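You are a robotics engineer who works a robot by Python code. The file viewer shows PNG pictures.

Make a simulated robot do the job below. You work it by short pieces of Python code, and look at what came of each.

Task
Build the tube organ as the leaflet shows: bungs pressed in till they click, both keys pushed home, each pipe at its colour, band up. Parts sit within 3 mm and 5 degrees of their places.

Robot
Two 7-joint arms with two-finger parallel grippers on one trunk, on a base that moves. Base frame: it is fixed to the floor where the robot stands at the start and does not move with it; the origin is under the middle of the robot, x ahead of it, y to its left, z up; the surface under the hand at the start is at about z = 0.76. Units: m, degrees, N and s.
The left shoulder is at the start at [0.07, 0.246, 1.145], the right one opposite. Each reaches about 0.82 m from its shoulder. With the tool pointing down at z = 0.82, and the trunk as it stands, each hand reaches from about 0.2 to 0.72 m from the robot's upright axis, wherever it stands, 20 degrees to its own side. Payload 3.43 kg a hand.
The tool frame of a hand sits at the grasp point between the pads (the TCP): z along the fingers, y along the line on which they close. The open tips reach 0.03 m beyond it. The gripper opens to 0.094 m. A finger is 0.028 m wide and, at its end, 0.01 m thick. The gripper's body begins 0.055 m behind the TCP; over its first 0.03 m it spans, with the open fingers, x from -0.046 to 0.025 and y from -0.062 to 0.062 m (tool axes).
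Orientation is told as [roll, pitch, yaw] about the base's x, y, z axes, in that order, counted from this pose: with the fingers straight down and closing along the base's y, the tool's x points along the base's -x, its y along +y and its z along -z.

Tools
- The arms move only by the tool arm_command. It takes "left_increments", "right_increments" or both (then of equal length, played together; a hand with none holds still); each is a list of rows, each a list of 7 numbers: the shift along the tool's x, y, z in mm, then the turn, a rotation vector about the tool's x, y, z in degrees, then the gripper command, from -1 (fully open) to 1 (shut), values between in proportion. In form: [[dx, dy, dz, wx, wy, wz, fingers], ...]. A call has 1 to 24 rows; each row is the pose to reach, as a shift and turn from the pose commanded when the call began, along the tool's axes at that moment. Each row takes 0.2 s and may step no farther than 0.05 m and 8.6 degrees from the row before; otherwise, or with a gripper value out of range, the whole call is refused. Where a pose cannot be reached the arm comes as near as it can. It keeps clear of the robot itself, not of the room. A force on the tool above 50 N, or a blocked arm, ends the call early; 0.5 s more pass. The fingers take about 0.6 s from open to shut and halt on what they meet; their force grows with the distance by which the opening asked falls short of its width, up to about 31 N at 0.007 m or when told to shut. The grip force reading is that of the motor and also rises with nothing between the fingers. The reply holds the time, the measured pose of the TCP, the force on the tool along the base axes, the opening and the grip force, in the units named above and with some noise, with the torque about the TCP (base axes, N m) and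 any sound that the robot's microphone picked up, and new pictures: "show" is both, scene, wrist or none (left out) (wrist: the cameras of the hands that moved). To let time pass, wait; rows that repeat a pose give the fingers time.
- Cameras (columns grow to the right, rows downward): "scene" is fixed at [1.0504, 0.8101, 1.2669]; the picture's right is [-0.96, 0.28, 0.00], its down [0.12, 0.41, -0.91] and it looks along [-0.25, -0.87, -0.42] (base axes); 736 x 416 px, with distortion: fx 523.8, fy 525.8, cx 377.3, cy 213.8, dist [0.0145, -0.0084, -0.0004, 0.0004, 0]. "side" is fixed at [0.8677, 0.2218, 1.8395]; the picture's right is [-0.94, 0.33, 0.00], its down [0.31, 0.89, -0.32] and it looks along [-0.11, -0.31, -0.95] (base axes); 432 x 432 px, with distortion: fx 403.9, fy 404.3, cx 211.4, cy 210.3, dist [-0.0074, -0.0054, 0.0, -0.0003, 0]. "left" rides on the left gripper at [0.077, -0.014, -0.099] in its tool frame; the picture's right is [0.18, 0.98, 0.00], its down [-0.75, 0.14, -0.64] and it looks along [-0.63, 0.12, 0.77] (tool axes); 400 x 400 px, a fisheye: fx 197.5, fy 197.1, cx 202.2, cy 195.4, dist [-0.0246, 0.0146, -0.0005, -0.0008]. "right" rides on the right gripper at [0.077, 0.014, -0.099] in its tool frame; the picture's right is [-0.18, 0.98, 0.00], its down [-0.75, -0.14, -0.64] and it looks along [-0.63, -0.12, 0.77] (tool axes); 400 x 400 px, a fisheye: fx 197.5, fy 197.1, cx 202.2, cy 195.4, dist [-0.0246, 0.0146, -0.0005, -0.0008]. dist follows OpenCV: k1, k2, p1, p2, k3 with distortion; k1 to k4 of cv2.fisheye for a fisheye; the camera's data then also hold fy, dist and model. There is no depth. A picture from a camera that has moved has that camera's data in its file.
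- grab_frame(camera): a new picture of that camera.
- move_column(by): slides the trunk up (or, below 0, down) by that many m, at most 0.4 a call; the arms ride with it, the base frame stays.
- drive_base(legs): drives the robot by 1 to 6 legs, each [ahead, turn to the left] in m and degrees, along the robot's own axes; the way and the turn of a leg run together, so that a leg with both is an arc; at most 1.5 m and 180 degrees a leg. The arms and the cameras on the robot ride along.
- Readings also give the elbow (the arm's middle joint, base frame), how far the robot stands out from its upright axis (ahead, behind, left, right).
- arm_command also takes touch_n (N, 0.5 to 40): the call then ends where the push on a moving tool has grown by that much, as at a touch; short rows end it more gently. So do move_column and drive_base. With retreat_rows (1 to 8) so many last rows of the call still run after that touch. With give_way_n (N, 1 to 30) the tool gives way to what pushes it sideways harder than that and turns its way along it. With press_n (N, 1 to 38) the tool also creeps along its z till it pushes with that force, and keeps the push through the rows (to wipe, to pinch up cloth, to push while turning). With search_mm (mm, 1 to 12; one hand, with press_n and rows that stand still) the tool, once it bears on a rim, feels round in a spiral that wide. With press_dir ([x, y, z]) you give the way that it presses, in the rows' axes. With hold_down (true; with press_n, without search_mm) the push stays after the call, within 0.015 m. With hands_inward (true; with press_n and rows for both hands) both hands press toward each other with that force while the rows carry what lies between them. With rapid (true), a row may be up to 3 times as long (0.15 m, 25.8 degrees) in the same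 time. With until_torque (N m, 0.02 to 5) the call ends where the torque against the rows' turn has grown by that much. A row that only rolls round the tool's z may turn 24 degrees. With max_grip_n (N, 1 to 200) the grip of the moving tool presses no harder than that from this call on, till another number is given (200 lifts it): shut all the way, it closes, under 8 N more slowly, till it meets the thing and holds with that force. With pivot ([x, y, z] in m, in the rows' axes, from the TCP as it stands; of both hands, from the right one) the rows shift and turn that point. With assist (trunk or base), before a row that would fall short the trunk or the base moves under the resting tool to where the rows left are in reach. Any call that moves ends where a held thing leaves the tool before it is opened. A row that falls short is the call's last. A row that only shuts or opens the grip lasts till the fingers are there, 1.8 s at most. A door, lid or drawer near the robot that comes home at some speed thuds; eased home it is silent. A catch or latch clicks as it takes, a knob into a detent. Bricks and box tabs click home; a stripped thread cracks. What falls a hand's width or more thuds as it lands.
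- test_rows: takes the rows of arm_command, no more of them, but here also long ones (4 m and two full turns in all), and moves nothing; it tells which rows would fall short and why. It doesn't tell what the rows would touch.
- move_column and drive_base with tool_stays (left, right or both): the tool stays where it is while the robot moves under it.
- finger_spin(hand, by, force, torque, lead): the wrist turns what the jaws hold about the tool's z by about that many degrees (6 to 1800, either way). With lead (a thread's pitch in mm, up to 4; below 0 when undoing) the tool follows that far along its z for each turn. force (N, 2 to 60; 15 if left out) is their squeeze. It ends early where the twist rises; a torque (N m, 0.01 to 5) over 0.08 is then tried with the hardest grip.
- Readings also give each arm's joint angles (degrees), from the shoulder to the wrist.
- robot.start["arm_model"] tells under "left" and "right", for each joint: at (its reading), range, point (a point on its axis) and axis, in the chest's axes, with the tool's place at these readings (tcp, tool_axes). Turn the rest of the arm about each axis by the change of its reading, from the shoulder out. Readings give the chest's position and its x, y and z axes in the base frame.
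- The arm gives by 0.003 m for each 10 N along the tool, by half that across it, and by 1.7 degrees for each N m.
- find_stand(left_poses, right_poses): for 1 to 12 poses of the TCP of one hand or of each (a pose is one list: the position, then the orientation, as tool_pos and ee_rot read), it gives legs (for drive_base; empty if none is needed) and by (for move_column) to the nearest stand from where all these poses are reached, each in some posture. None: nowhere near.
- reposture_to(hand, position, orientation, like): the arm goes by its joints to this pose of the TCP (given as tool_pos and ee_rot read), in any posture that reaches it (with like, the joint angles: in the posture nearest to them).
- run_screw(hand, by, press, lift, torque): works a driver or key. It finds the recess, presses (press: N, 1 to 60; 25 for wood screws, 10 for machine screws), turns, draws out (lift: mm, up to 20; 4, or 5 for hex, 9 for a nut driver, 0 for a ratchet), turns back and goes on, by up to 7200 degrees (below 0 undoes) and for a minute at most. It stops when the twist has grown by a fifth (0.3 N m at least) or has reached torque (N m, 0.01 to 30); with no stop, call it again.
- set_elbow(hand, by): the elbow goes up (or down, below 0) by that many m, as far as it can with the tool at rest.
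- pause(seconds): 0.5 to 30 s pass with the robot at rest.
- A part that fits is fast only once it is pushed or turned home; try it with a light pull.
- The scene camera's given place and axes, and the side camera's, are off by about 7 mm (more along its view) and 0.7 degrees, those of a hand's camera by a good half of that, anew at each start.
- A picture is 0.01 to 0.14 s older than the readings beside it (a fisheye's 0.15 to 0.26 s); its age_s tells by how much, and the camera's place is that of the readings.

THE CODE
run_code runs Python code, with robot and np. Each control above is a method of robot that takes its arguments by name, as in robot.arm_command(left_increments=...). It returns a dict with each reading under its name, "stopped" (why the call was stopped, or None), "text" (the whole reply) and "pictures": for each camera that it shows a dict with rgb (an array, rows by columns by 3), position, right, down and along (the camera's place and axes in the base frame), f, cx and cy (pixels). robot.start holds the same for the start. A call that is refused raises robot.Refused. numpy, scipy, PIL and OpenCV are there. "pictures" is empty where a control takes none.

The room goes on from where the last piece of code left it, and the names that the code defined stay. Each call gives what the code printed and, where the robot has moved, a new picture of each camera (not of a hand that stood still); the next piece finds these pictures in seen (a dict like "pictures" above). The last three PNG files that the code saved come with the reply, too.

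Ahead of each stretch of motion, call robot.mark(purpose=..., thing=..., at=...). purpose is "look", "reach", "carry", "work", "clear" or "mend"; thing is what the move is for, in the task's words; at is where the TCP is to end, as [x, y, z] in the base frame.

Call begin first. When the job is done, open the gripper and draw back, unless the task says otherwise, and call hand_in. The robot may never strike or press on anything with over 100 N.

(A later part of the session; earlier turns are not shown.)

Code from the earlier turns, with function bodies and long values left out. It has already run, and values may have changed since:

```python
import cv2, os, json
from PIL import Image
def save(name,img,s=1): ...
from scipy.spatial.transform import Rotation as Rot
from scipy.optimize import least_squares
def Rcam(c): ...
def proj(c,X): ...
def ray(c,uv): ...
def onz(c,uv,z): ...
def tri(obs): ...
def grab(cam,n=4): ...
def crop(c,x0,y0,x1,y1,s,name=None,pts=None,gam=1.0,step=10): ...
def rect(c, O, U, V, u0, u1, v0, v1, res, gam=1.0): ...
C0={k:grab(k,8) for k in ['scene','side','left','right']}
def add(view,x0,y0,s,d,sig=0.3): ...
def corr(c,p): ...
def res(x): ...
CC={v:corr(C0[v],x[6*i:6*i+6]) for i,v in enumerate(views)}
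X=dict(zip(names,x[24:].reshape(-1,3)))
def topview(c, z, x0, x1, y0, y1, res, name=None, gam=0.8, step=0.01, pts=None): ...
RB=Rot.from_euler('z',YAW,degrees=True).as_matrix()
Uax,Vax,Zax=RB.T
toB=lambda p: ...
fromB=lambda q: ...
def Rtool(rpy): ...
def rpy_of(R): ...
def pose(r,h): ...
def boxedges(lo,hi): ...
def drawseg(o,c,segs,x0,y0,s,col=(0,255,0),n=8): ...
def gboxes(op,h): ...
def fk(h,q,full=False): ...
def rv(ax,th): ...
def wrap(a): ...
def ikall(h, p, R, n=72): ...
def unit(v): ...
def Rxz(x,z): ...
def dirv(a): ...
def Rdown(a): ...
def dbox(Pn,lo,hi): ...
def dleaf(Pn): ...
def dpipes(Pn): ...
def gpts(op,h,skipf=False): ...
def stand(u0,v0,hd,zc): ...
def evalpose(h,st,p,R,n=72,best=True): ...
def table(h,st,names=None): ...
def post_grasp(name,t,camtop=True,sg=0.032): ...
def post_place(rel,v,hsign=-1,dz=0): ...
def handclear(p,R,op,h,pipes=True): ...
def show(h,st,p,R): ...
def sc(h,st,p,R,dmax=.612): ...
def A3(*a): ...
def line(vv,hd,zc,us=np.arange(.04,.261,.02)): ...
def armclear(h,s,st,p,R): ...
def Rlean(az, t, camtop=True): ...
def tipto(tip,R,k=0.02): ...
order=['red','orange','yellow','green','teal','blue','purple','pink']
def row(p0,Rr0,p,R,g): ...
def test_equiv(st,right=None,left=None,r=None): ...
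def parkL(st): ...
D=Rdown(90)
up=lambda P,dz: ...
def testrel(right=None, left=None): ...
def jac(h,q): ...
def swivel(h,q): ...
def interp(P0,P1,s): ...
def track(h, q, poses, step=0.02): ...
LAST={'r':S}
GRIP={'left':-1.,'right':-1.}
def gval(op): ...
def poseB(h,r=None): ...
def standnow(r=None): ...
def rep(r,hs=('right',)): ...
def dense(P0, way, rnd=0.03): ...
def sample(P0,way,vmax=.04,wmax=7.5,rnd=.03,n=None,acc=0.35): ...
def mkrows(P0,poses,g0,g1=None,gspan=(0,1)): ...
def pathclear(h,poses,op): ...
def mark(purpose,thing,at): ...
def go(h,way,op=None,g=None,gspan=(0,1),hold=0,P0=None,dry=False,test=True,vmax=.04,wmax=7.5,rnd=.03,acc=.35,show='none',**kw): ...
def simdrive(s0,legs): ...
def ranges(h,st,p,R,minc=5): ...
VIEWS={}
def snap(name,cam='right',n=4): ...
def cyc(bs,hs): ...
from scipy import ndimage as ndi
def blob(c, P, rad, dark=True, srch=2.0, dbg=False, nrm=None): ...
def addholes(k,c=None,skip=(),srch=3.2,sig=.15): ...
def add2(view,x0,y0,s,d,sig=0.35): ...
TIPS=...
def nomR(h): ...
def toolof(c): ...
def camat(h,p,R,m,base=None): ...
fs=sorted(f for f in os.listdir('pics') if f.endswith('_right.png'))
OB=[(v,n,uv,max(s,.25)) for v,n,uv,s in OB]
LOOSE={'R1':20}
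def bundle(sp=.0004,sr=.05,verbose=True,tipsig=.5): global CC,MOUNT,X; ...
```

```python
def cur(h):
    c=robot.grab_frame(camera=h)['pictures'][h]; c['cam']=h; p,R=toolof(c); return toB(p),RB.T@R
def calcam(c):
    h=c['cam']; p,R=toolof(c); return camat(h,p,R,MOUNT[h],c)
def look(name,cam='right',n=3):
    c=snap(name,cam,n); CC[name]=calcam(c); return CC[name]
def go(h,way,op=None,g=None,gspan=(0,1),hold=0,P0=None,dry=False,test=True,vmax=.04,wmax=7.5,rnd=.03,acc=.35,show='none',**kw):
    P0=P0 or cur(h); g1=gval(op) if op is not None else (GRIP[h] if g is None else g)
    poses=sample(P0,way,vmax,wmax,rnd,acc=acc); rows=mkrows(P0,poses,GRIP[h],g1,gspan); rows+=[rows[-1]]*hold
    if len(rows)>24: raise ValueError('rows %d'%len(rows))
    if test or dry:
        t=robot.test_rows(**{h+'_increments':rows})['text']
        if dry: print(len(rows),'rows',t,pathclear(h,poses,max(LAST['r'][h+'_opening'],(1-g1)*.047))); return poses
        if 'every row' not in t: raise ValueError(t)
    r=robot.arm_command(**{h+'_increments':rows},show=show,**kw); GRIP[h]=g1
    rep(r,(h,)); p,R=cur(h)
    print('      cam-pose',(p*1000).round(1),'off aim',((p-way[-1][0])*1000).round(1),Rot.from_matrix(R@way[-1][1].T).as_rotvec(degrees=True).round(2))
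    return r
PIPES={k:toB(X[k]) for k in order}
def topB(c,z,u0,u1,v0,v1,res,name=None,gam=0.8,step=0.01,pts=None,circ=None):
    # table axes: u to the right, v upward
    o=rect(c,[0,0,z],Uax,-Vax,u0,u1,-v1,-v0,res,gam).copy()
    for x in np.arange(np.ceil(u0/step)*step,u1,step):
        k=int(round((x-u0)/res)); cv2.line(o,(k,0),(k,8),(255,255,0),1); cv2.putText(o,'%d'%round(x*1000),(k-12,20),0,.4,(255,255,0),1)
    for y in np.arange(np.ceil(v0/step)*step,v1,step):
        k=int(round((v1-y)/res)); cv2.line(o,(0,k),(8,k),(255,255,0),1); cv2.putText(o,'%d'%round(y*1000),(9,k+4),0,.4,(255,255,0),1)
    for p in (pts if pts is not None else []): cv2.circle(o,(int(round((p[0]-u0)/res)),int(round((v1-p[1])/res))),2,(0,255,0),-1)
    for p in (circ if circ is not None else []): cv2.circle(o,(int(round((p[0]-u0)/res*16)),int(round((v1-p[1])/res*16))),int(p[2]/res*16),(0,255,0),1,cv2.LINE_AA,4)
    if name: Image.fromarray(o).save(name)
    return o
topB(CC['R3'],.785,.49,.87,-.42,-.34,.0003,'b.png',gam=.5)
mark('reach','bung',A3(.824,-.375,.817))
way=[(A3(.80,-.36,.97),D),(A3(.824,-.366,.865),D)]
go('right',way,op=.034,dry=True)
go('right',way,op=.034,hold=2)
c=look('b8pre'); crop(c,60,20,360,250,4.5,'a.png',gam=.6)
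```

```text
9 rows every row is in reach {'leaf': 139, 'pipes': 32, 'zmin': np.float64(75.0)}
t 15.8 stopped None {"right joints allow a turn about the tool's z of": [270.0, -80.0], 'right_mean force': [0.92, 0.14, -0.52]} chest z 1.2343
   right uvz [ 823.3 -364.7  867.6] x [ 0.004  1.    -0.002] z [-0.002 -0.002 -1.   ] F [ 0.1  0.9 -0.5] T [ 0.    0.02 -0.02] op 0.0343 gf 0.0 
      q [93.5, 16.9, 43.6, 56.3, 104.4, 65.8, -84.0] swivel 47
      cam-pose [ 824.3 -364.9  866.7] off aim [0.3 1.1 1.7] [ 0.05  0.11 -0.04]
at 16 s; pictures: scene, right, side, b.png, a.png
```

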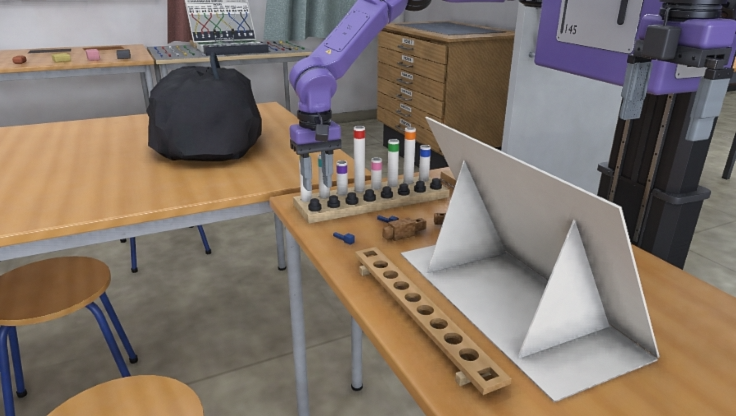

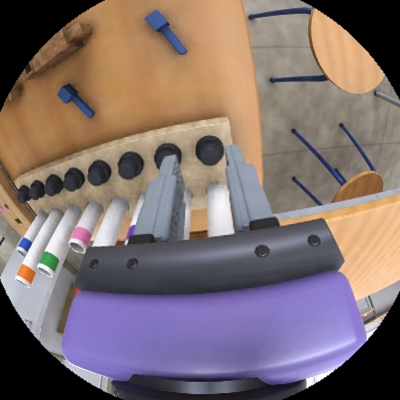

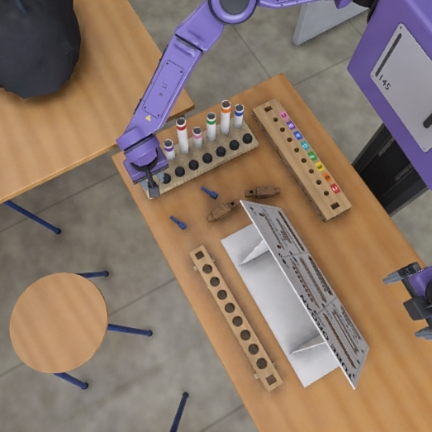

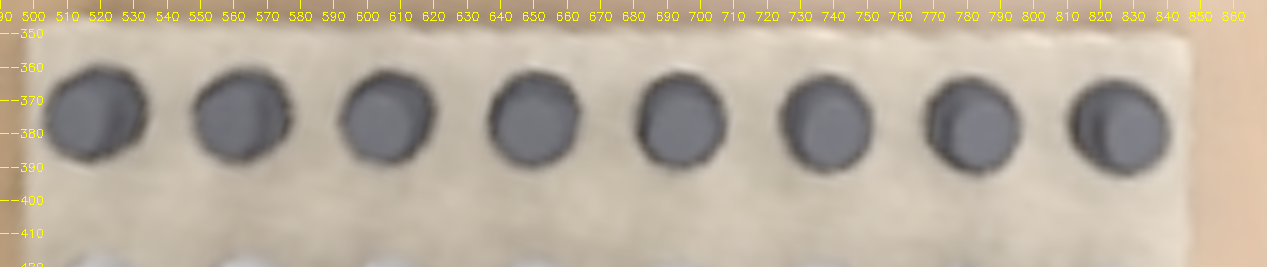

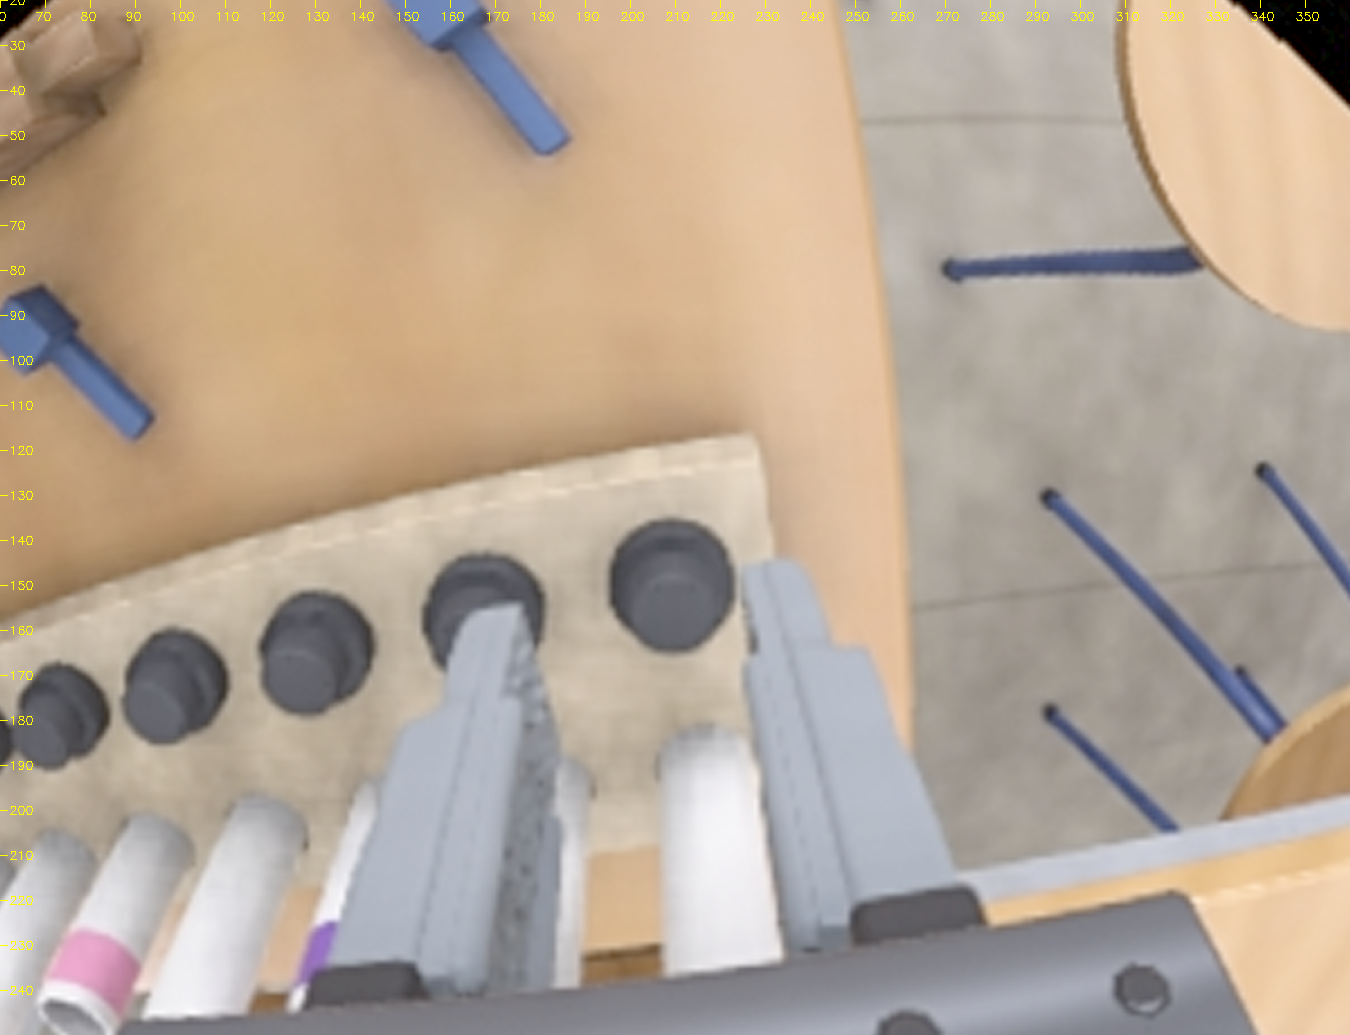

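```python
def gray(c): return c['rgb'].astype(float).mean(2)
def contour(c,uv0,rmax,n=48,img=None,rmin=0.3,minc=25):
    g=gray(c) if img is None else img; an=np.linspace(0,2*np.pi,n,endpoint=False); rs=np.arange(0,rmax+3,.1); out=[]
    for a in an:
        d=np.array([np.cos(a),np.sin(a)]); P=uv0+rs[:,None]*d; v=ndi.map_coordinates(g,[P[:,1],P[:,0]],order=3,mode='nearest')
        gr=np.gradient(ndi.gaussian_filter1d(v,3)); gr[(rs<rmin*rmax)|(rs>rmax)]=-9; k=np.argmax(gr)
        if k<20 or k+20>=len(v): continue
        lo,hi=v[k-20:k-12].mean(),v[k+12:k+20].mean()
        if hi-lo<minc: continue
        seg=v[k-12:k+13]; j=np.argmax(seg>(lo+hi)/2)
        if j==0: continue
        t=k-12+j-1+((lo+hi)/2-seg[j-1])/(seg[j]-seg[j-1]); out.append(uv0+t*.1*d)
    return np.array(out).reshape(-1,2)
def revdist(o,d,ctr,zs,rs):
    t=(zs[None,:]-o[2])/d[:,2:3]; P=o[:2]+t[...,None]*d[:,None,:2]
    return (np.linalg.norm(P-ctr,axis=2)-rs).min(1)
def bungprof(z0,hf,rf,hp,rp,ch=.0012):
    zs=np.r_[np.linspace(z0,z0+hf,8),np.linspace(z0+hf,z0+hf+hp-ch,12),z0+hf+hp]; rs=np.r_[[rf]*8,[rp]*12,rp-ch]; return zs,rs
BP=np.array([[.5195+i*.0435,-.3735-i*.0006] for i in range(8)])
CC['scene0']=dict(CC['scene'])
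def bungdata(k,ids):
    c=CC[k]; out=[]
    for i in ids:
        P=fromB([*BP[i],.787]); uv=proj(c,P); rp=np.linalg.norm(proj(c,P+Uax*.014)-uv); rp=max(rp,np.linalg.norm(proj(c,P+Vax*.014)-uv))
        pts=contour(c,uv,rp*1.45+1); out.append((k,i,pts,toB(c['position']),toB(ray(c,pts)),np.linalg.norm(P-c['position'])/c['f']))
    return out
BD=bungdata('b8pre',[3,4,5,7])+bungdata('R3',range(8))+bungdata('scene',range(8))+bungdata('s_left',range(6))
def res(x):
    zs,rs=bungprof(*x[:5]); r=[]
    for k,i,pts,o,d,sc_ in BD:
        off={'R3':x[21:24],'scene':x[24:27],'s_left':x[27:30]}.get(k,0)
        r.append(revdist(o+off,d,x[5+2*i:7+2*i],zs,rs)*np.abs(d[:,2])**.5/sc_/.25)
    return np.concatenate(r+[x[21:30]/.0002])
sol=least_squares(res,np.r_[.777,.008,.0135,.013,.0088,BP.ravel(),np.zeros(9)],loss='cauchy',x_scale=.001); x=sol.x
print(x[:5]*1000,'\n',x[5:21].reshape(-1,2)*1000,x[21:]*1000,np.median(abs(sol.fun)))
BSH=x[:5].copy(); BP=x[5:21].reshape(-1,2).copy()
def drawrev(o,c,ctr,circles,x0,y0,s,col=(0,255,0)):
    an=np.linspace(0,2*np.pi,40)
    for z,r_ in circles:
        p=(proj(c,fromB(np.c_[ctr[0]+r_*np.cos(an),ctr[1]+r_*np.sin(an),np.full(40,z)]))-[x0,y0])*s
        cv2.polylines(o,[np.round(p*16).astype(np.int32)],False,col,1,cv2.LINE_AA,4)
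def bungcirc(z0): return [(z0,BSH[2]),(z0+BSH[1],BSH[2]),(z0+BSH[1],BSH[4]),(z0+BSH[1]+BSH[3],BSH[4]-.0012)]
o=crop(CC['b8pre'],55,125,235,200,8,gam=.5); o2=o.copy()
for i in range(8): drawrev(o,CC['b8pre'],BP[i],bungcirc(BSH[0]),55,125,8)
save('a.png',np.vstack([o,o2]))
```

```text
[776.018   9.077  14.185  12.006   9.84 ] 
 [[ 519.487 -376.329]
 [ 563.544 -377.045]
 [ 607.538 -377.76 ]
 [ 651.701 -378.587]
 [ 695.756 -379.126]
 [ 739.808 -379.714]
 [ 783.777 -380.303]
 [ 827.94  -380.769]] [ 1.674 -2.037 -1.566  2.569  0.017 -0.824  1.487  0.729 -0.788] 0.32117966439890344
at 16 s; pictures: a.png
```

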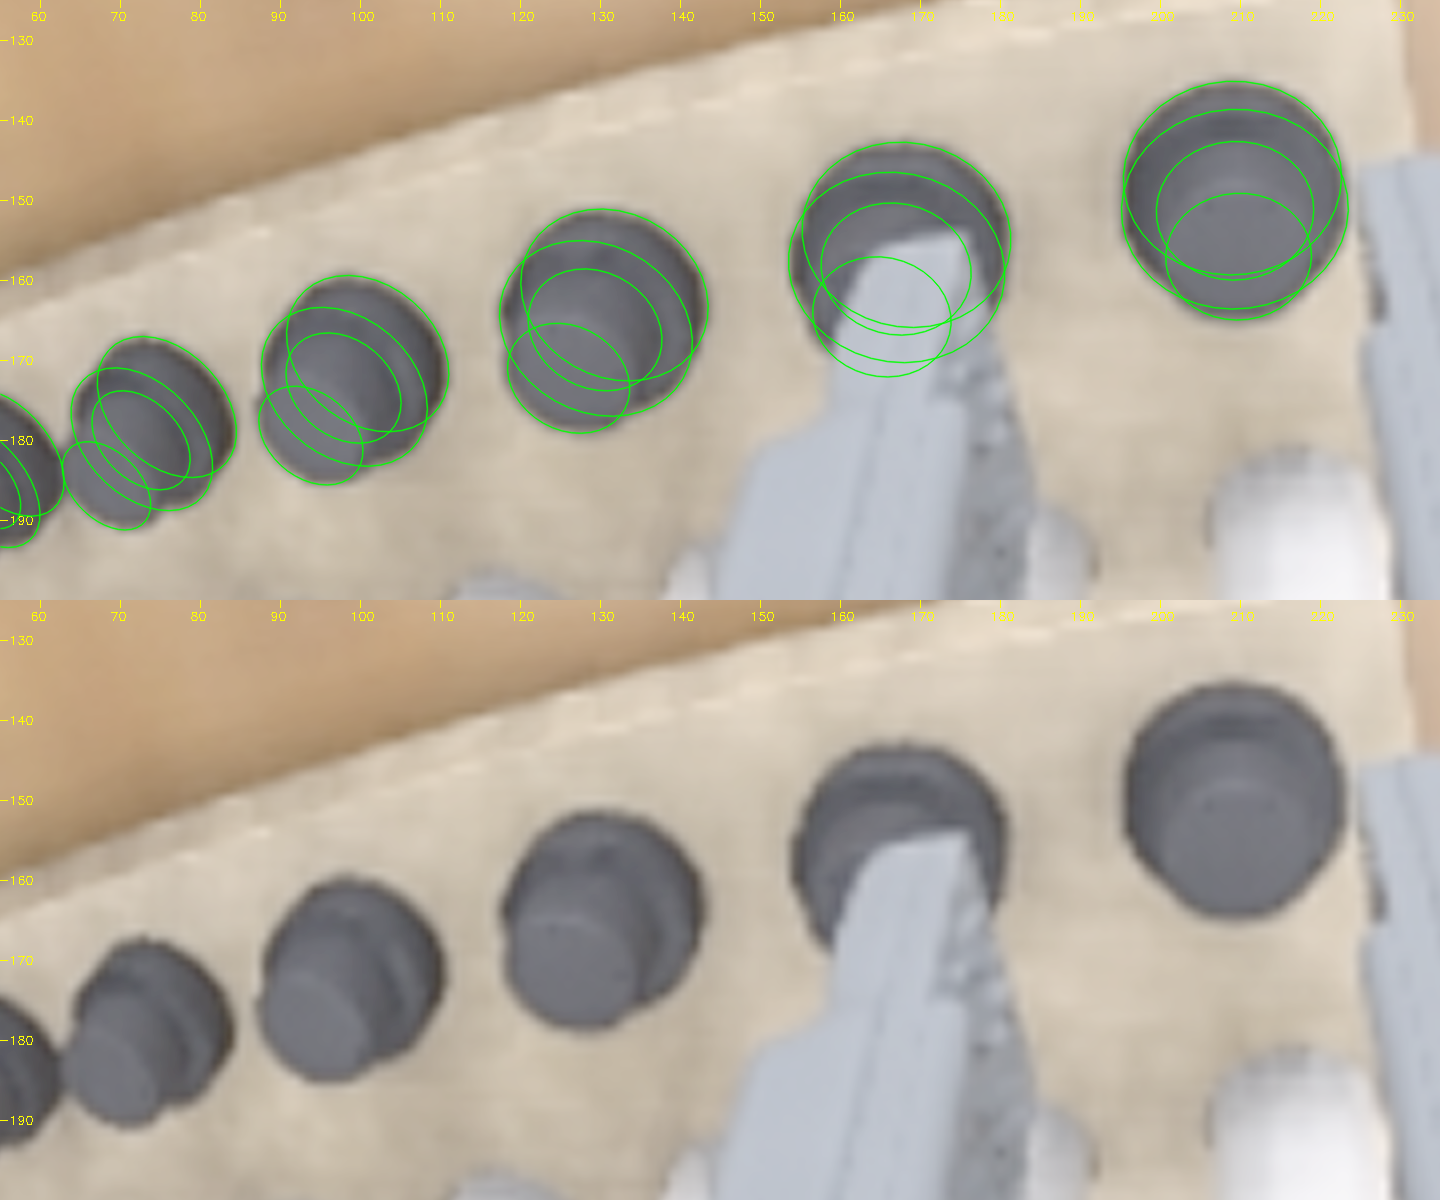

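```python
def fitbung(c,ctr,z0,pts=None):
    P=fromB([*ctr,z0+.011]); uv=proj(c,P); rp=max(np.linalg.norm(proj(c,P+a*.014)-uv) for a in (Uax,Vax))
    pts=contour(c,uv,rp*1.45+1) if pts is None else pts; o=toB(c['position']); d=toB(ray(c,pts)); zs,rs=bungprof(z0,*BSH[1:]); s_=np.linalg.norm(P-c['position'])/c['f']
    sol=least_squares(lambda x:(revdist(o,d,x[:2],zs,rs)-x[2])/s_/.25,np.r_[ctr,0],loss='cauchy',x_scale=.001)
    return sol.x[:2],sol.x[2],np.median(abs(sol.fun))
CC['s_right']=CC['s_right']
for k,ids in (('b8pre',[3,4,5,7]),('R3',range(8)),('R2',range(8)),('R1',range(8)),('scene',range(8)),('side',range(8)),('s_left',range(6)),('s_right',range(2))):
    for i in ids:
        ct,dr,q=fitbung(CC[k],BP[i],BSH[0]); OB.append((k,'B%d'%i,proj(CC[k],fromB([*ct,BSH[0]+.010])),.2))
        X['B%d'%i]=fromB([*BP[i],BSH[0]+.01])
ims=[crop(CC['b8pre'],160,140,200,200,9,gam=.8,step=5),crop(CC['b8pre'],210,135,250,195,9,gam=.8,step=5),crop(CC['b8pre'],5,235,85,295,9,gam=1,step=5)]
save('a.png',np.hstack(ims))
c=camat('right',np.zeros(3),np.eye(3),MOUNT['right'])
print([(a,b,proj(c,[a*.0131,b*.01715,.03]).round(1)) for a in (1,-1) for b in (-1,1)])
print({k:proj(CC['b8pre'],X[k]).round(1) for k in order})
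```

```text
[(1, -1, array([176.2, 154. ])), (1, 1, array([223.8, 145.8])), (-1, -1, array([184.8, 182.8])), (-1, 1, array([228.1, 176. ]))]
{'red': array([ 78.9, 313.8]), 'orange': array([ 19.2, 283.1]), 'yellow': array([220.5, 284.9]), 'green': array([ 41.7, 271.2]), 'teal': array([170. , 266.9]), 'blue': array([ 19.6, 253. ]), 'purple': array([131.5, 249.5]), 'pink': array([ 74. , 246.9])}
at 16 s; pictures: a.png
```

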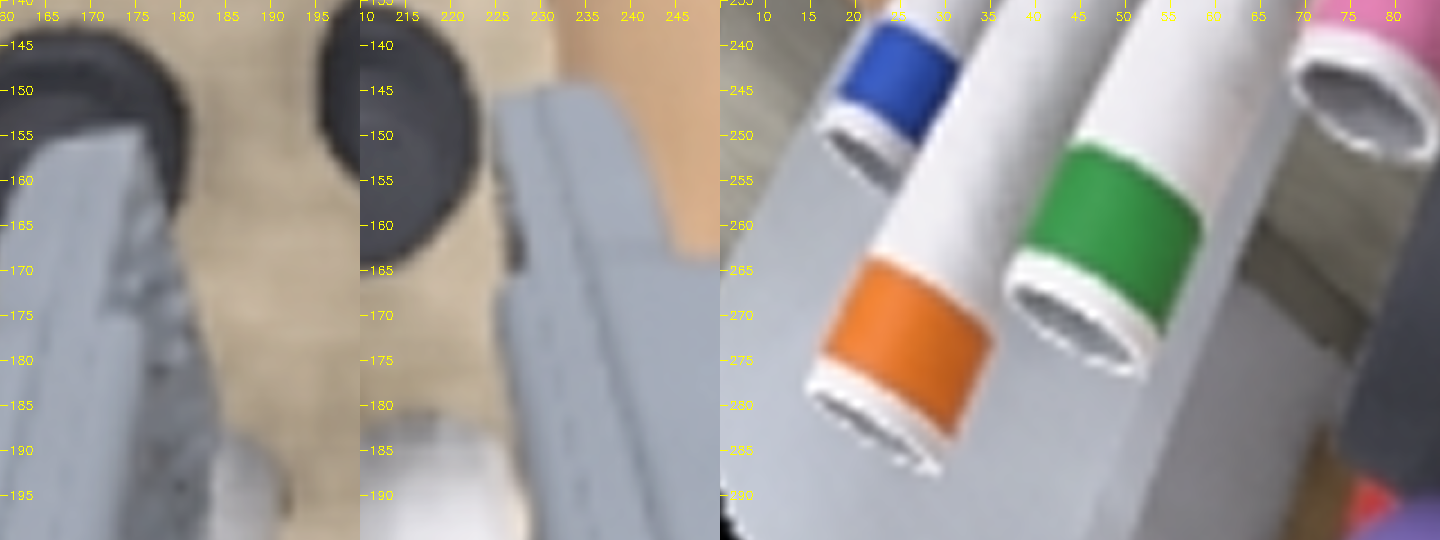

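```python
OB+=[('b8pre','green',np.array([44.7,271.2]),.35),('b8pre','orange',np.array([22.2,283.0]),.35),('b8pre','pink',np.array([76.7,246.8]),.35)]
bundle()
for n in ['M0']+['H%d'%i for i in range(1,9)]+['M9','R0','R9','ls0','ls1','pAh','pBh']+order+['B%d'%i for i in range(8)]: print(n,(toB(X[n])*1000).round(1))
c=calcam(VIEWS['b8pre']); print(fitbung(c,BP[7],toB(X['B7'])[2]-.01))
c=camat('right',np.zeros(3),np.eye(3),MOUNT['right'])
print([(z,b,proj(c,[.0131,b*.01715,z]).round(1)) for z in (.03,.005,-.02) for b in (-1,1)])
```

```text
rms 0.6153145494437258 tipw -0.0003558225818354436
scene [  4.39 -10.47  -9.46] [ 0.465  0.673 -0.741] +- [2.34 2.03 2.66] [0.13 0.12 0.1 ]
side [  2.34  -2.71 -13.86] [ 0.189  0.127 -0.862] +- [2.9  3.25 1.94] [0.17 0.14 0.1 ]
left [0.27 6.63 2.1 ] [-0.201 -0.176  0.006] +- [0.44 0.33 0.48] [0.09 0.11 0.06]
right [-2.32 -1.28  4.13] [-0.439  0.045  0.368] +- [0.41 0.29 0.42] [0.06 0.09 0.07]
L1 [-0.05  0.23 -0.21] [ 0.041  0.012 -0.002] px rms 0.09
L2 [-0.02 -0.05  0.04] [-0.009  0.003 -0.001] px rms 0.04
L3 [-0.13 -0.04  0.03] [-0.007  0.013 -0.011] px rms 0.05
R1 [ 0.78 -1.94 -0.7 ] [-0.685 -0.855  0.68 ] px rms 0.27
R2 [ 1.03  0.45 -0.31] [ 0.026 -0.032  0.158] px rms 0.17
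R3 [ 0.34 -0.31 -0.08] [-0.027 -0.032 -0.072] px rms 0.08
b8pre [-0.95  0.29  0.51] [-0.017  0.016 -0.064] px rms 0.19
s_left [ 0.12 -0.08  0.43] [-0.021 -0.032 -0.   ] px rms 0.18
s_right [-0.36 -0.42 -0.31] [-0.039  0.036 -0.03 ] px rms 0.14
left [array([0.3, 0.5]), array([0.3, 0.1]), array([-0.2, -0.2]), array([-0.2, -0.6])]
right [array([ 0.3, -0.3]), array([0.4, 0.6]), array([-0.4,  0.3]), array([-0.2,  0.2])]
M0 [ 413.1 -429.8  782.9]
H1 [ 413.4 -387.9  782.9]
H2 [ 413.7 -349.9  782.9]
H3 [ 413.9 -312.   782.9]
H4 [ 414.  -274.   782.9]
H5 [ 414.3 -236.1  782.9]
H6 [ 414.6 -198.   782.9]
H7 [ 414.9 -160.   782.9]
H8 [ 415.2 -121.8  782.9]
M9 [415.5 -80.  782.9]
R0 [ 805.8 -141.5  781.5]
R9 [802.8 208.  781.6]
ls0 [ 735.1 -152.9  760.7]
ls1 [740.2 266.7 760.7]
pAh [ 595.5 -227.6  782.6]
pBh [ 656.9 -223.2  782.7]
red [ 693.2 -436.8  928.8]
orange [ 562.3 -434.7  912. ]
yellow [ 825.3 -439.1  894.9]
green [ 605.8 -434.8  887.3]
teal [ 781.4 -437.5  874.2]
blue [ 517.8 -432.8  862.5]
purple [ 737.1 -437.1  852. ]
pink [ 649.1 -436.1  846.6]
B0 [ 518.5 -374.8  787.1]
B1 [ 562.5 -375.6  787.1]
B2 [ 606.5 -376.5  786.9]
B3 [ 650.7 -377.5  786.6]
B4 [ 694.7 -378.2  786.6]
B5 [ 738.9 -378.9  786.7]
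B6 [ 782.9 -379.6  786.9]
B7 [ 827.  -380.2  786.9]
(array([ 0.828, -0.38 ]), np.float64(9.285512291323722e-06), np.float64(0.4106609909242268))
[(0.03, -1, array([176.3, 154.2])), (0.03, 1, array([223.8, 145.9])), (0.005, -1, array([172.1, 173.3])), (0.005, 1, array([228., 164.])), (-0.02, -1, array([166.7, 200.3])), (-0.02, 1, array([233.7, 190. ]))]
at 16 s; pictures: none, as the robot has not moved
```

```python
PIPES={k:toB(X[k]) for k in order}
def grip(h,g=1.,**kw):
    r=robot.arm_command(**{h+'_increments':[[0,0,0,0,0,0,g]]},show='none',**kw); GRIP[h]=g; return rep(r,(h,))
XO=.006
mark('reach','bung',A3(.8279,-.380+XO,.8175))
go('right',[(A3(.8279,-.380+XO+.001,.84),D),(A3(.8279,-.380+XO,.8175),D)],vmax=.02,rnd=.01)
c=look('b8g'); print(fitbung(c,BP[7],.7769))
crop(c,150,110,260,210,8,'a.png',gam=.6)
```

```text
t 17.3 stopped None {"right joints allow a turn about the tool's z of": [270.0, -80.0]} chest z 1.2343
   right uvz [ 828.2 -374.   816.9] x [ 0.004  1.    -0.002] z [-0.002 -0.002 -1.   ] F [ 0.1 -0.   0.7] T [ 0.   -0.04 -0.02] op 0.0343 gf 0.1 
      q [84.5, 14.1, 45.0, 45.4, 105.2, 64.2, -88.4] swivel 48
      cam-pose [ 827.8 -373.3  815.4] off aim [-0.1  0.7 -2.1] [ 0.07  0.08 -0.1 ]
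(array([ 0.828, -0.378]), np.float64(3.613538763149172e-05), np.float64(0.4662994954901439))
at 17 s; pictures: scene, right, side, a.png
```

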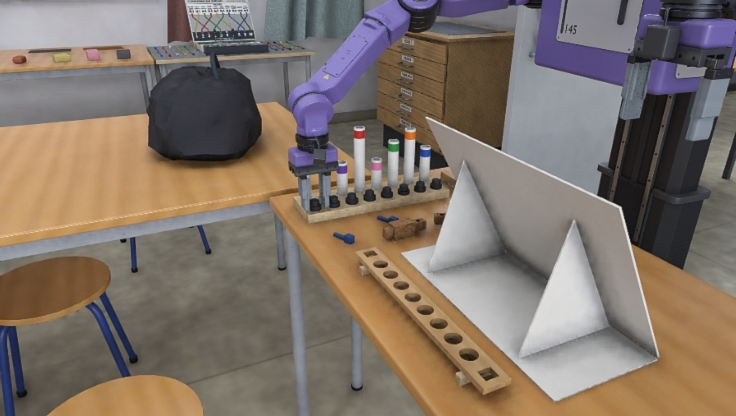

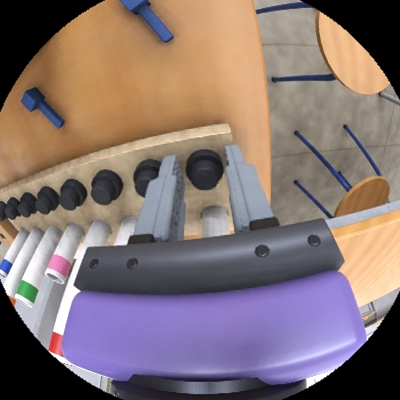

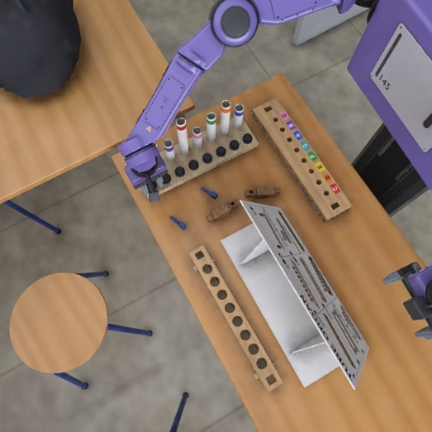

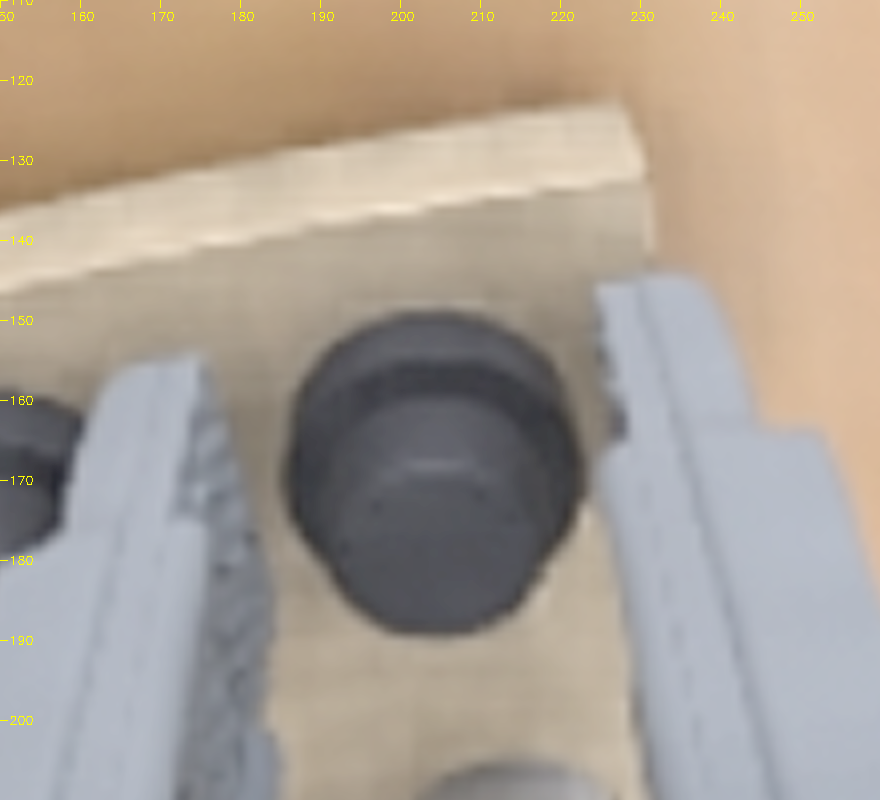

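```python
r=rep(robot.pause(seconds=0.5)); print(cur('right')[0]*1000)
c=look('b8g')
for z0 in (.774,.776,.778):
    f=[fitbung(c,BP[i]+[0,.002],z0) for i in (3,4,5,7)]
    print(z0,[(a*1000).round(1).tolist() for a,b,q in f],[round(b*1000,2) for a,b,q in f],'pitch',(f[3][0][0]-f[1][0][0])/3*1000)
cs=dict(CC['scene'],rgb=grab('scene',6)['rgb'])
crop(cs,295,170,355,215,20,'a.png',gam=.6,step=5)
```

```text
t 17.8 stopped None {'right_mean force': [-0.19, 0.28, 0.53]} chest z 1.2343
   right uvz [ 828.2 -373.9  816.8] x [ 0.004  1.    -0.002] z [-0.002 -0.002 -1.   ] F [-1.2 -0.4  1. ] T [ 0.    0.02 -0.04] op 0.0343 gf 0.1 
      q [84.5, 14.1, 45.0, 45.4, 105.2, 64.1, -88.4] swivel 48
[ 827.782 -373.193  815.23 ]
0.774 [[646.5, -377.8], [691.5, -378.5], [736.6, -379.2], [827.1, -380.4]] [np.float64(0.52), np.float64(0.54), np.float64(0.54), np.float64(0.56)] pitch 45.20575700036947
0.776 [[649.4, -376.6], [693.8, -377.4], [738.2, -377.9], [827.3, -379.1]] [np.float64(0.28), np.float64(0.27), np.float64(0.25), np.float64(0.28)] pitch 44.50686589512709
0.778 [[652.4, -375.4], [696.1, -376.1], [739.8, -376.6], [827.5, -377.8]] [np.float64(-0.01), np.float64(-0.02), np.float64(-0.04), np.float64(0.03)] pitch 43.795296471009515
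at 18 s; pictures: scene, side, a.png
```

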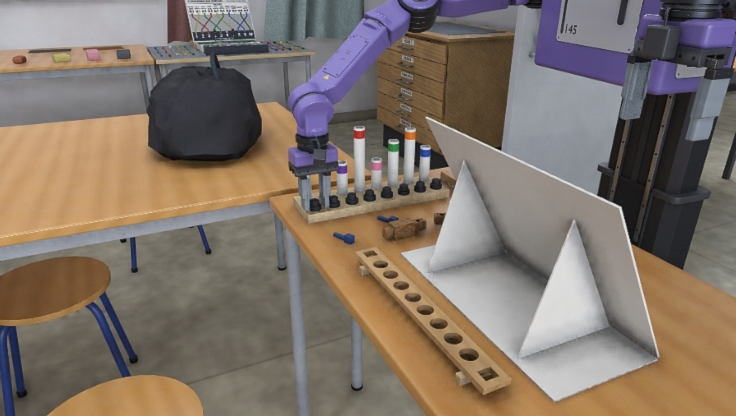

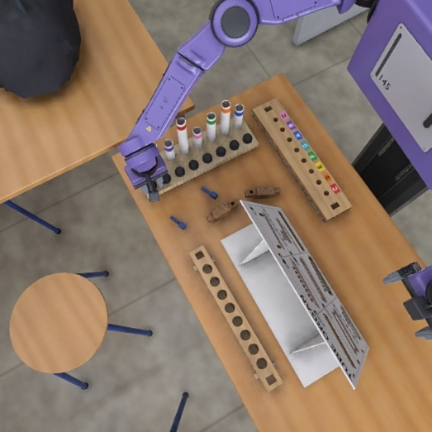

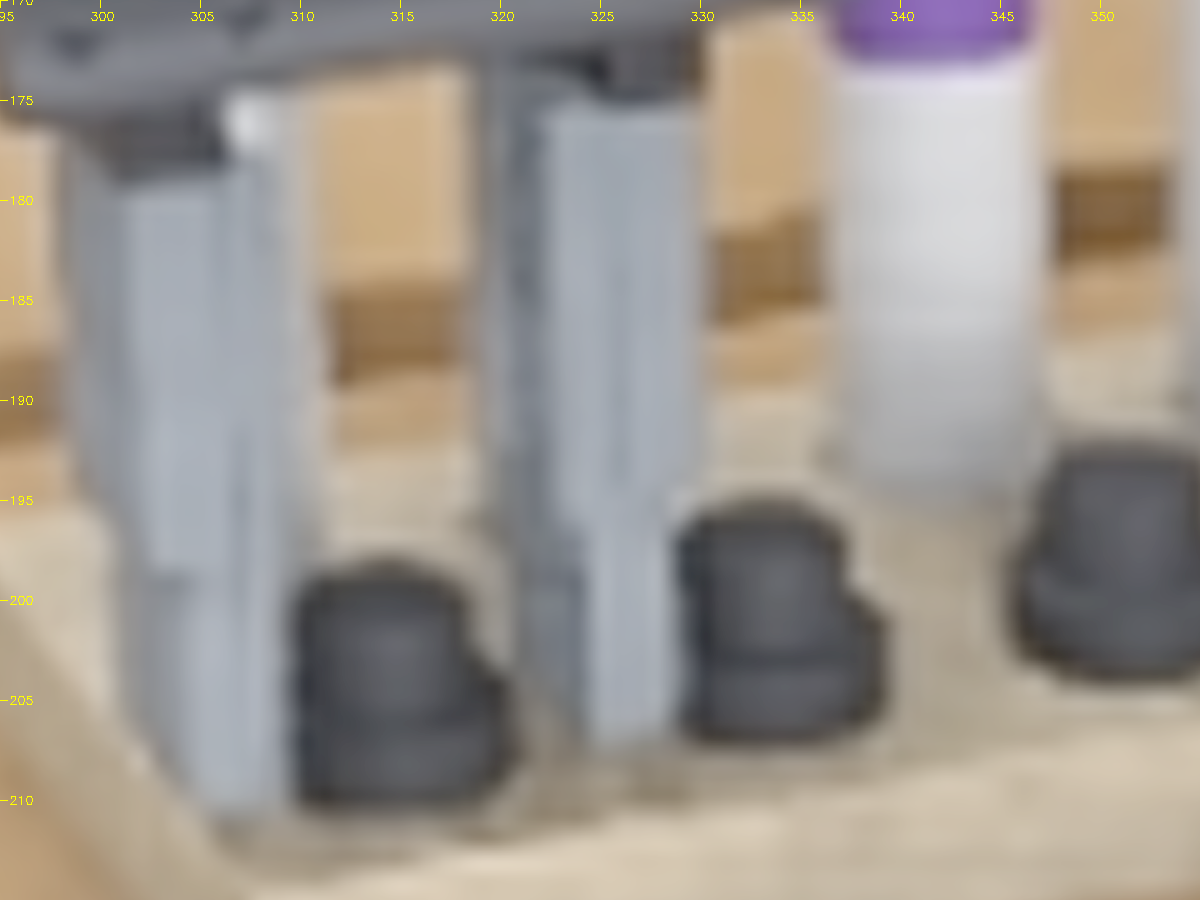

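```python
g0=GRIP['right']
r=robot.arm_command(right_increments=[[0,-.3,-2.5,0,0,0,g0]]*2+[[0,-.3,-2.5,0,0,0,1]]*3,show='none'); GRIP['right']=1.; rep(r); print(cur('right')[0]*1000)
c=look('b8c'); crop(c,150,110,260,210,8,'a.png',gam=.6)
```

```text
t 19.3 stopped None {"right joints allow a turn about the tool's z of": [270.0, -80.0], 'right_mean force': [-0.11, -0.16, -0.22]} chest z 1.2343
   right uvz [ 828.5 -373.5  818. ] x [-0.006  1.     0.   ] z [ 0.  0. -1.] F [0.4 0.7 0.5] T [-0.01 -0.02  0.02] op 0.0271 gf 31.3 
      q [84.8, 14.2, 45.1, 45.7, 105.1, 64.3, -88.7] swivel 48
[ 828.424 -374.601  817.73 ]
at 19 s; pictures: scene, right, side, a.png
```

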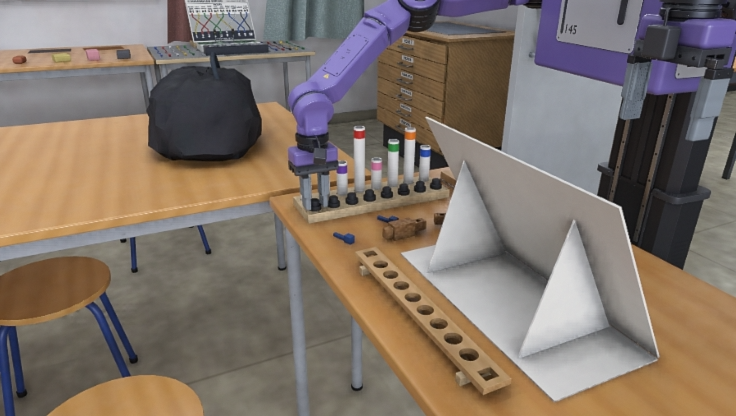

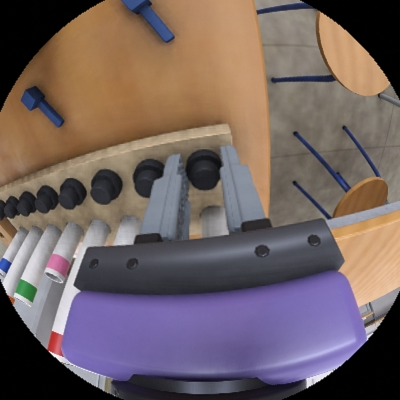

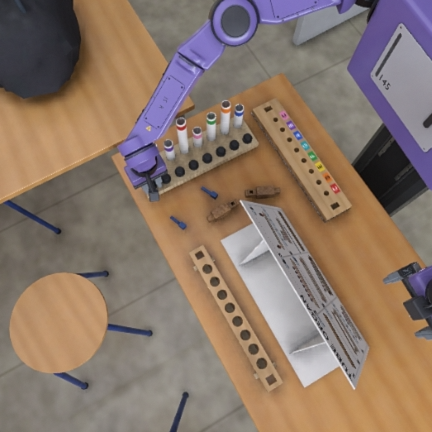

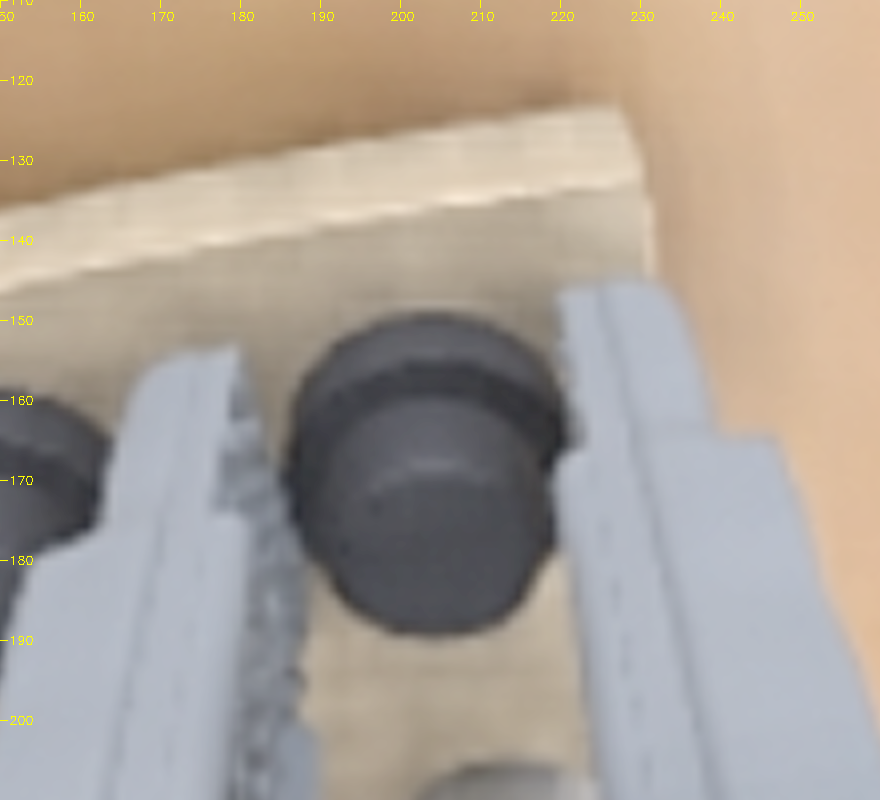

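```python
c=CC['b8c']; p,R=cur('right')
for z0 in (.776,.778,.780):
    f=[fitbung(c,BP[i]+[0,.002],z0) for i in (3,4,5,7)]
    print(z0,[(a*1000).round(1).tolist() for a,b,q in f],[round(b*1000,2) for a,b,q in f],'pitch',(f[2][0][0]-f[0][0][0])/2*1000,(f[3][0][0]-f[1][0][0])/3*1000)
for k in ('b8pre','b8g','b8c'):
    r=VIEWS[k]['reading']; pf,Rf=fk('right',r['right_joint angles']); Ra=np.array(r['chest axes']).T
    print(k,toB(np.array(r['chest position'])+Ra@pf)*1000,toB(toolof(VIEWS[k])[0])*1000,toB(r['right_tool_pos'])*1000)
cs=dict(CC['scene'],rgb=grab('scene',6)['rgb'])
o=crop(cs,295,170,355,215,20,gam=.6,step=5)
for i in (6,7): drawrev(o,cs,toB(X['B%d'%i]),bungcirc(.777),295,170,20)
for lo,hi in gboxes(.0271,'right')[:2]: drawseg(o,cs,[(fromB(p+R@a),fromB(p+R@b)) for a,b in boxedges(lo,hi)],295,170,20,(255,0,0))
save('a.png',o)
```

```text
0.776 [[649.3, -378.6], [693.7, -379.3], [738.3, -380.0], [827.9, -381.2]] [np.float64(0.24), np.float64(0.31), np.float64(0.35), np.float64(0.43)] pitch 44.53103004100439 44.73676329803888
0.778 [[652.1, -377.4], [696.0, -378.1], [739.9, -378.7], [828.0, -380.0]] [np.float64(0.03), np.float64(0.02), np.float64(0.07), np.float64(0.13)] pitch 43.91876171091968 44.00531830393361
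0.78 [[655.1, -376.2], [698.3, -376.8], [741.5, -377.5], [828.2, -378.7]] [np.float64(-0.29), np.float64(-0.27), np.float64(-0.23), np.float64(-0.1)] pitch 43.19894321152812 43.31016364782825
b8pre [ 823.322 -363.893  866.342] [ 824.271 -364.939  866.656] [ 823.26  -364.676  867.6  ]
b8g [ 826.547 -374.783  815.689] [ 827.782 -373.193  815.23 ] [ 828.212 -373.913  816.8  ]
b8c [ 826.882 -374.083  817.952] [ 828.424 -374.601  817.73 ] [ 828.492 -373.452  818.   ]
at 19 s; pictures: a.png
```

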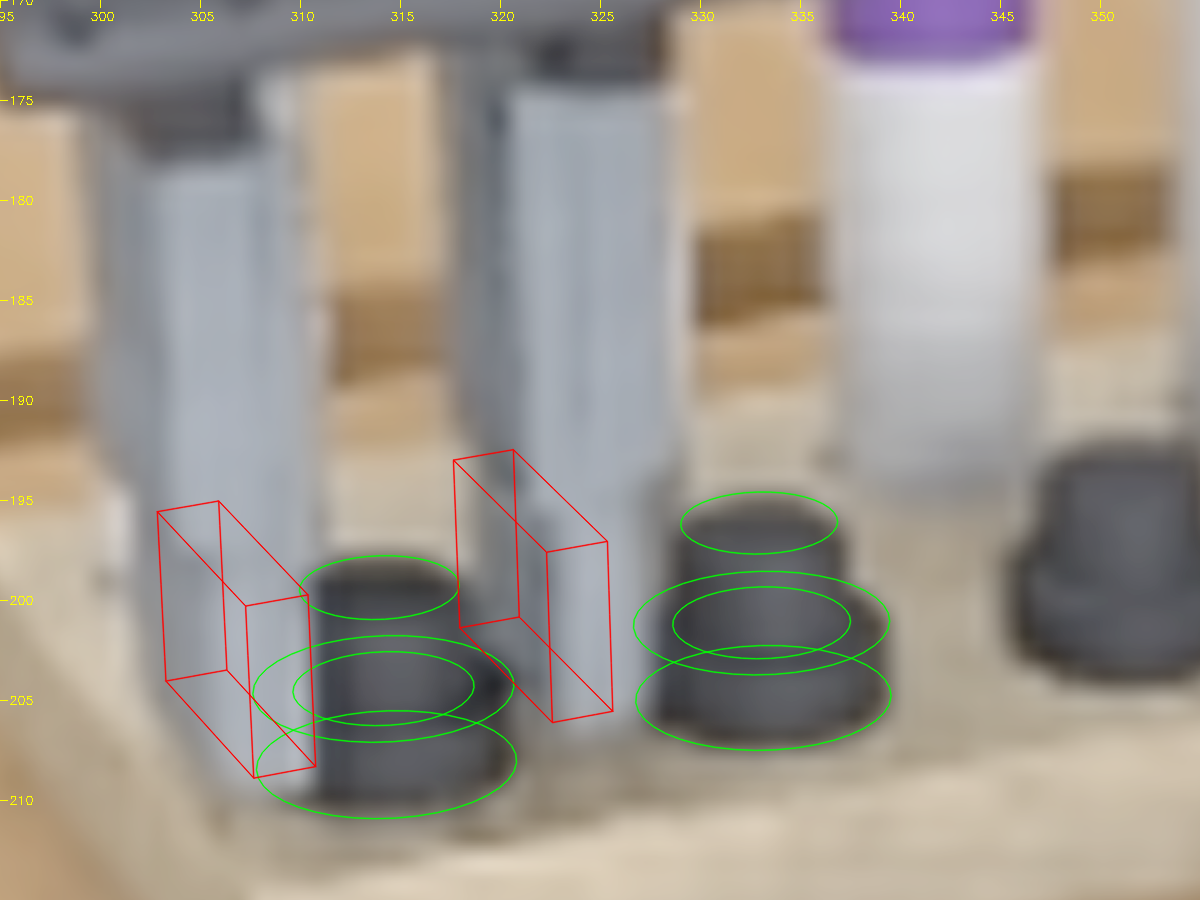

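```python
mark('mend','bung',A3(.828,-.374,.8215))
g0=gval(.033)
r=robot.arm_command(right_increments=[[0,0,0,0,0,0,g0]]*2+[[0,0,-4,0,0,0,g0]]*3+[[0,0,-4,0,0,0,1]]*3,show='none'); GRIP['right']=1.; rep(r); print(cur('right')[0]*1000)
c=look('b8c2'); crop(c,150,110,260,210,8,'a.png',gam=.6)
```

```text
t 21.7 stopped None {"right joints allow a turn about the tool's z of": [270.0, -80.0], 'right_mean force': [0.1, 0.02, 0.22]} chest z 1.2343
   right uvz [ 827.  -374.6  821.9] x [-0.006  1.    -0.   ] z [-0.002 -0.    -1.   ] F [-0.1 -0.1 -0.4] T [ 0.01 -0.01 -0.03] op 0.019 gf 30.9 
      q [85.5, 14.6, 45.0, 46.7, 104.9, 64.4, -88.4] swivel 48
[ 828.321 -375.761  821.481]
at 22 s; pictures: scene, right, side, a.png
```

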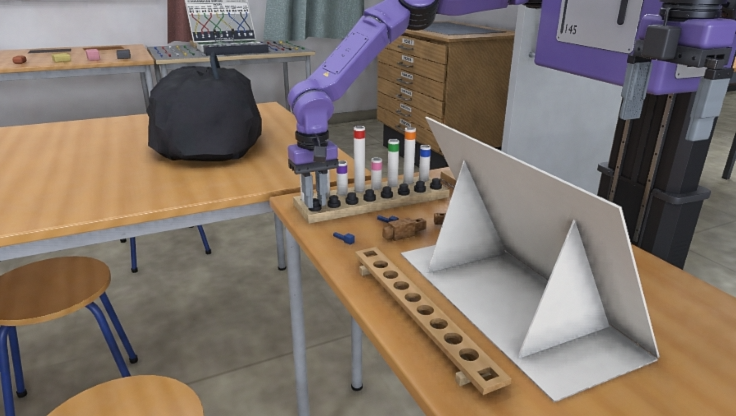

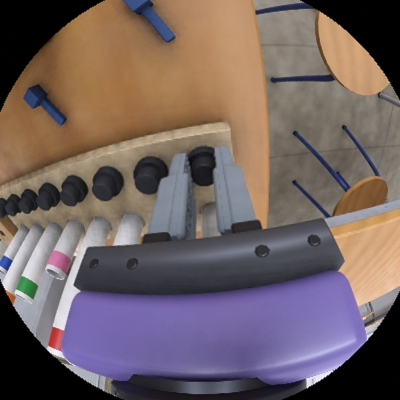

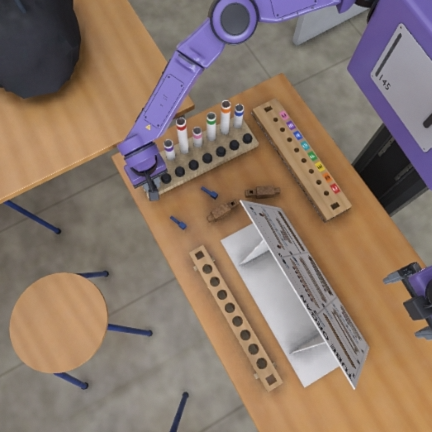

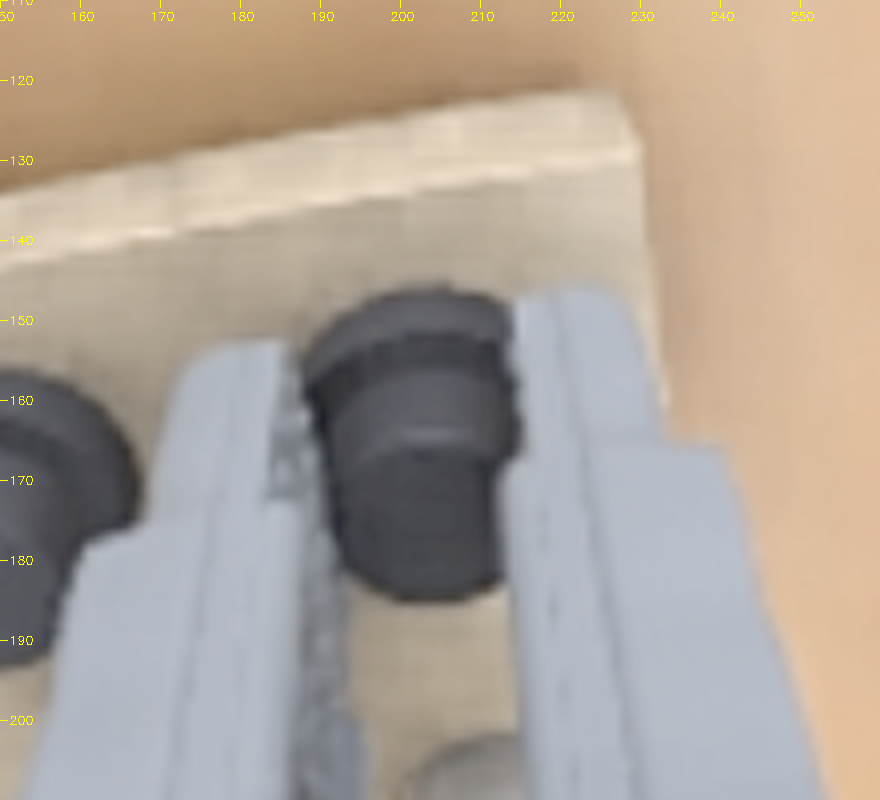

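```python
p,R=cur('right'); h8=toB(X['H8'])
mark('carry','bung',A3(h8[0],h8[1]+.004,.828))
way=[(A3(p[0],p[1]+.001,.875),D),(A3(.50,-.32,.875),D),(A3(h8[0],h8[1]+.004,.868),D),(A3(h8[0],h8[1]+.004,.855),D)]
go('right',way,rnd=[.025,.1,.012],dry=True)
go('right',way,rnd=[.025,.1,.012],hold=2)
c=look('h8h'); crop(c,110,20,310,240,6,'a.png',gam=.7)
```

```text
17 rows every row is in reach {'leaf': 84, 'pipes': 6, 'zmin': np.float64(45.1)}
t 25.7 stopped None {"right joints allow a turn about the tool's z of": [270.0, -100.0], 'right_mean force': [-0.23, 0.67, -0.67]} chest z 1.2334
   right uvz [ 412.4 -114.4  853.7] x [ 0.004  1.    -0.002] z [ 0.002 -0.002 -1.   ] F [-0.4  0.1  1.1] T [ 0.01 -0.03  0.01] op 0.019 gf 31.3 
      q [97.1, -7.2, 51.5, 123.7, 55.1, 63.1, 23.4] swivel 66
      cam-pose [ 413.8 -115.6  854.8] off aim [-1.4  2.2 -0.2] [-0.12 -0.2  -0.24]
at 26 s; pictures: scene, right, side, a.png
```

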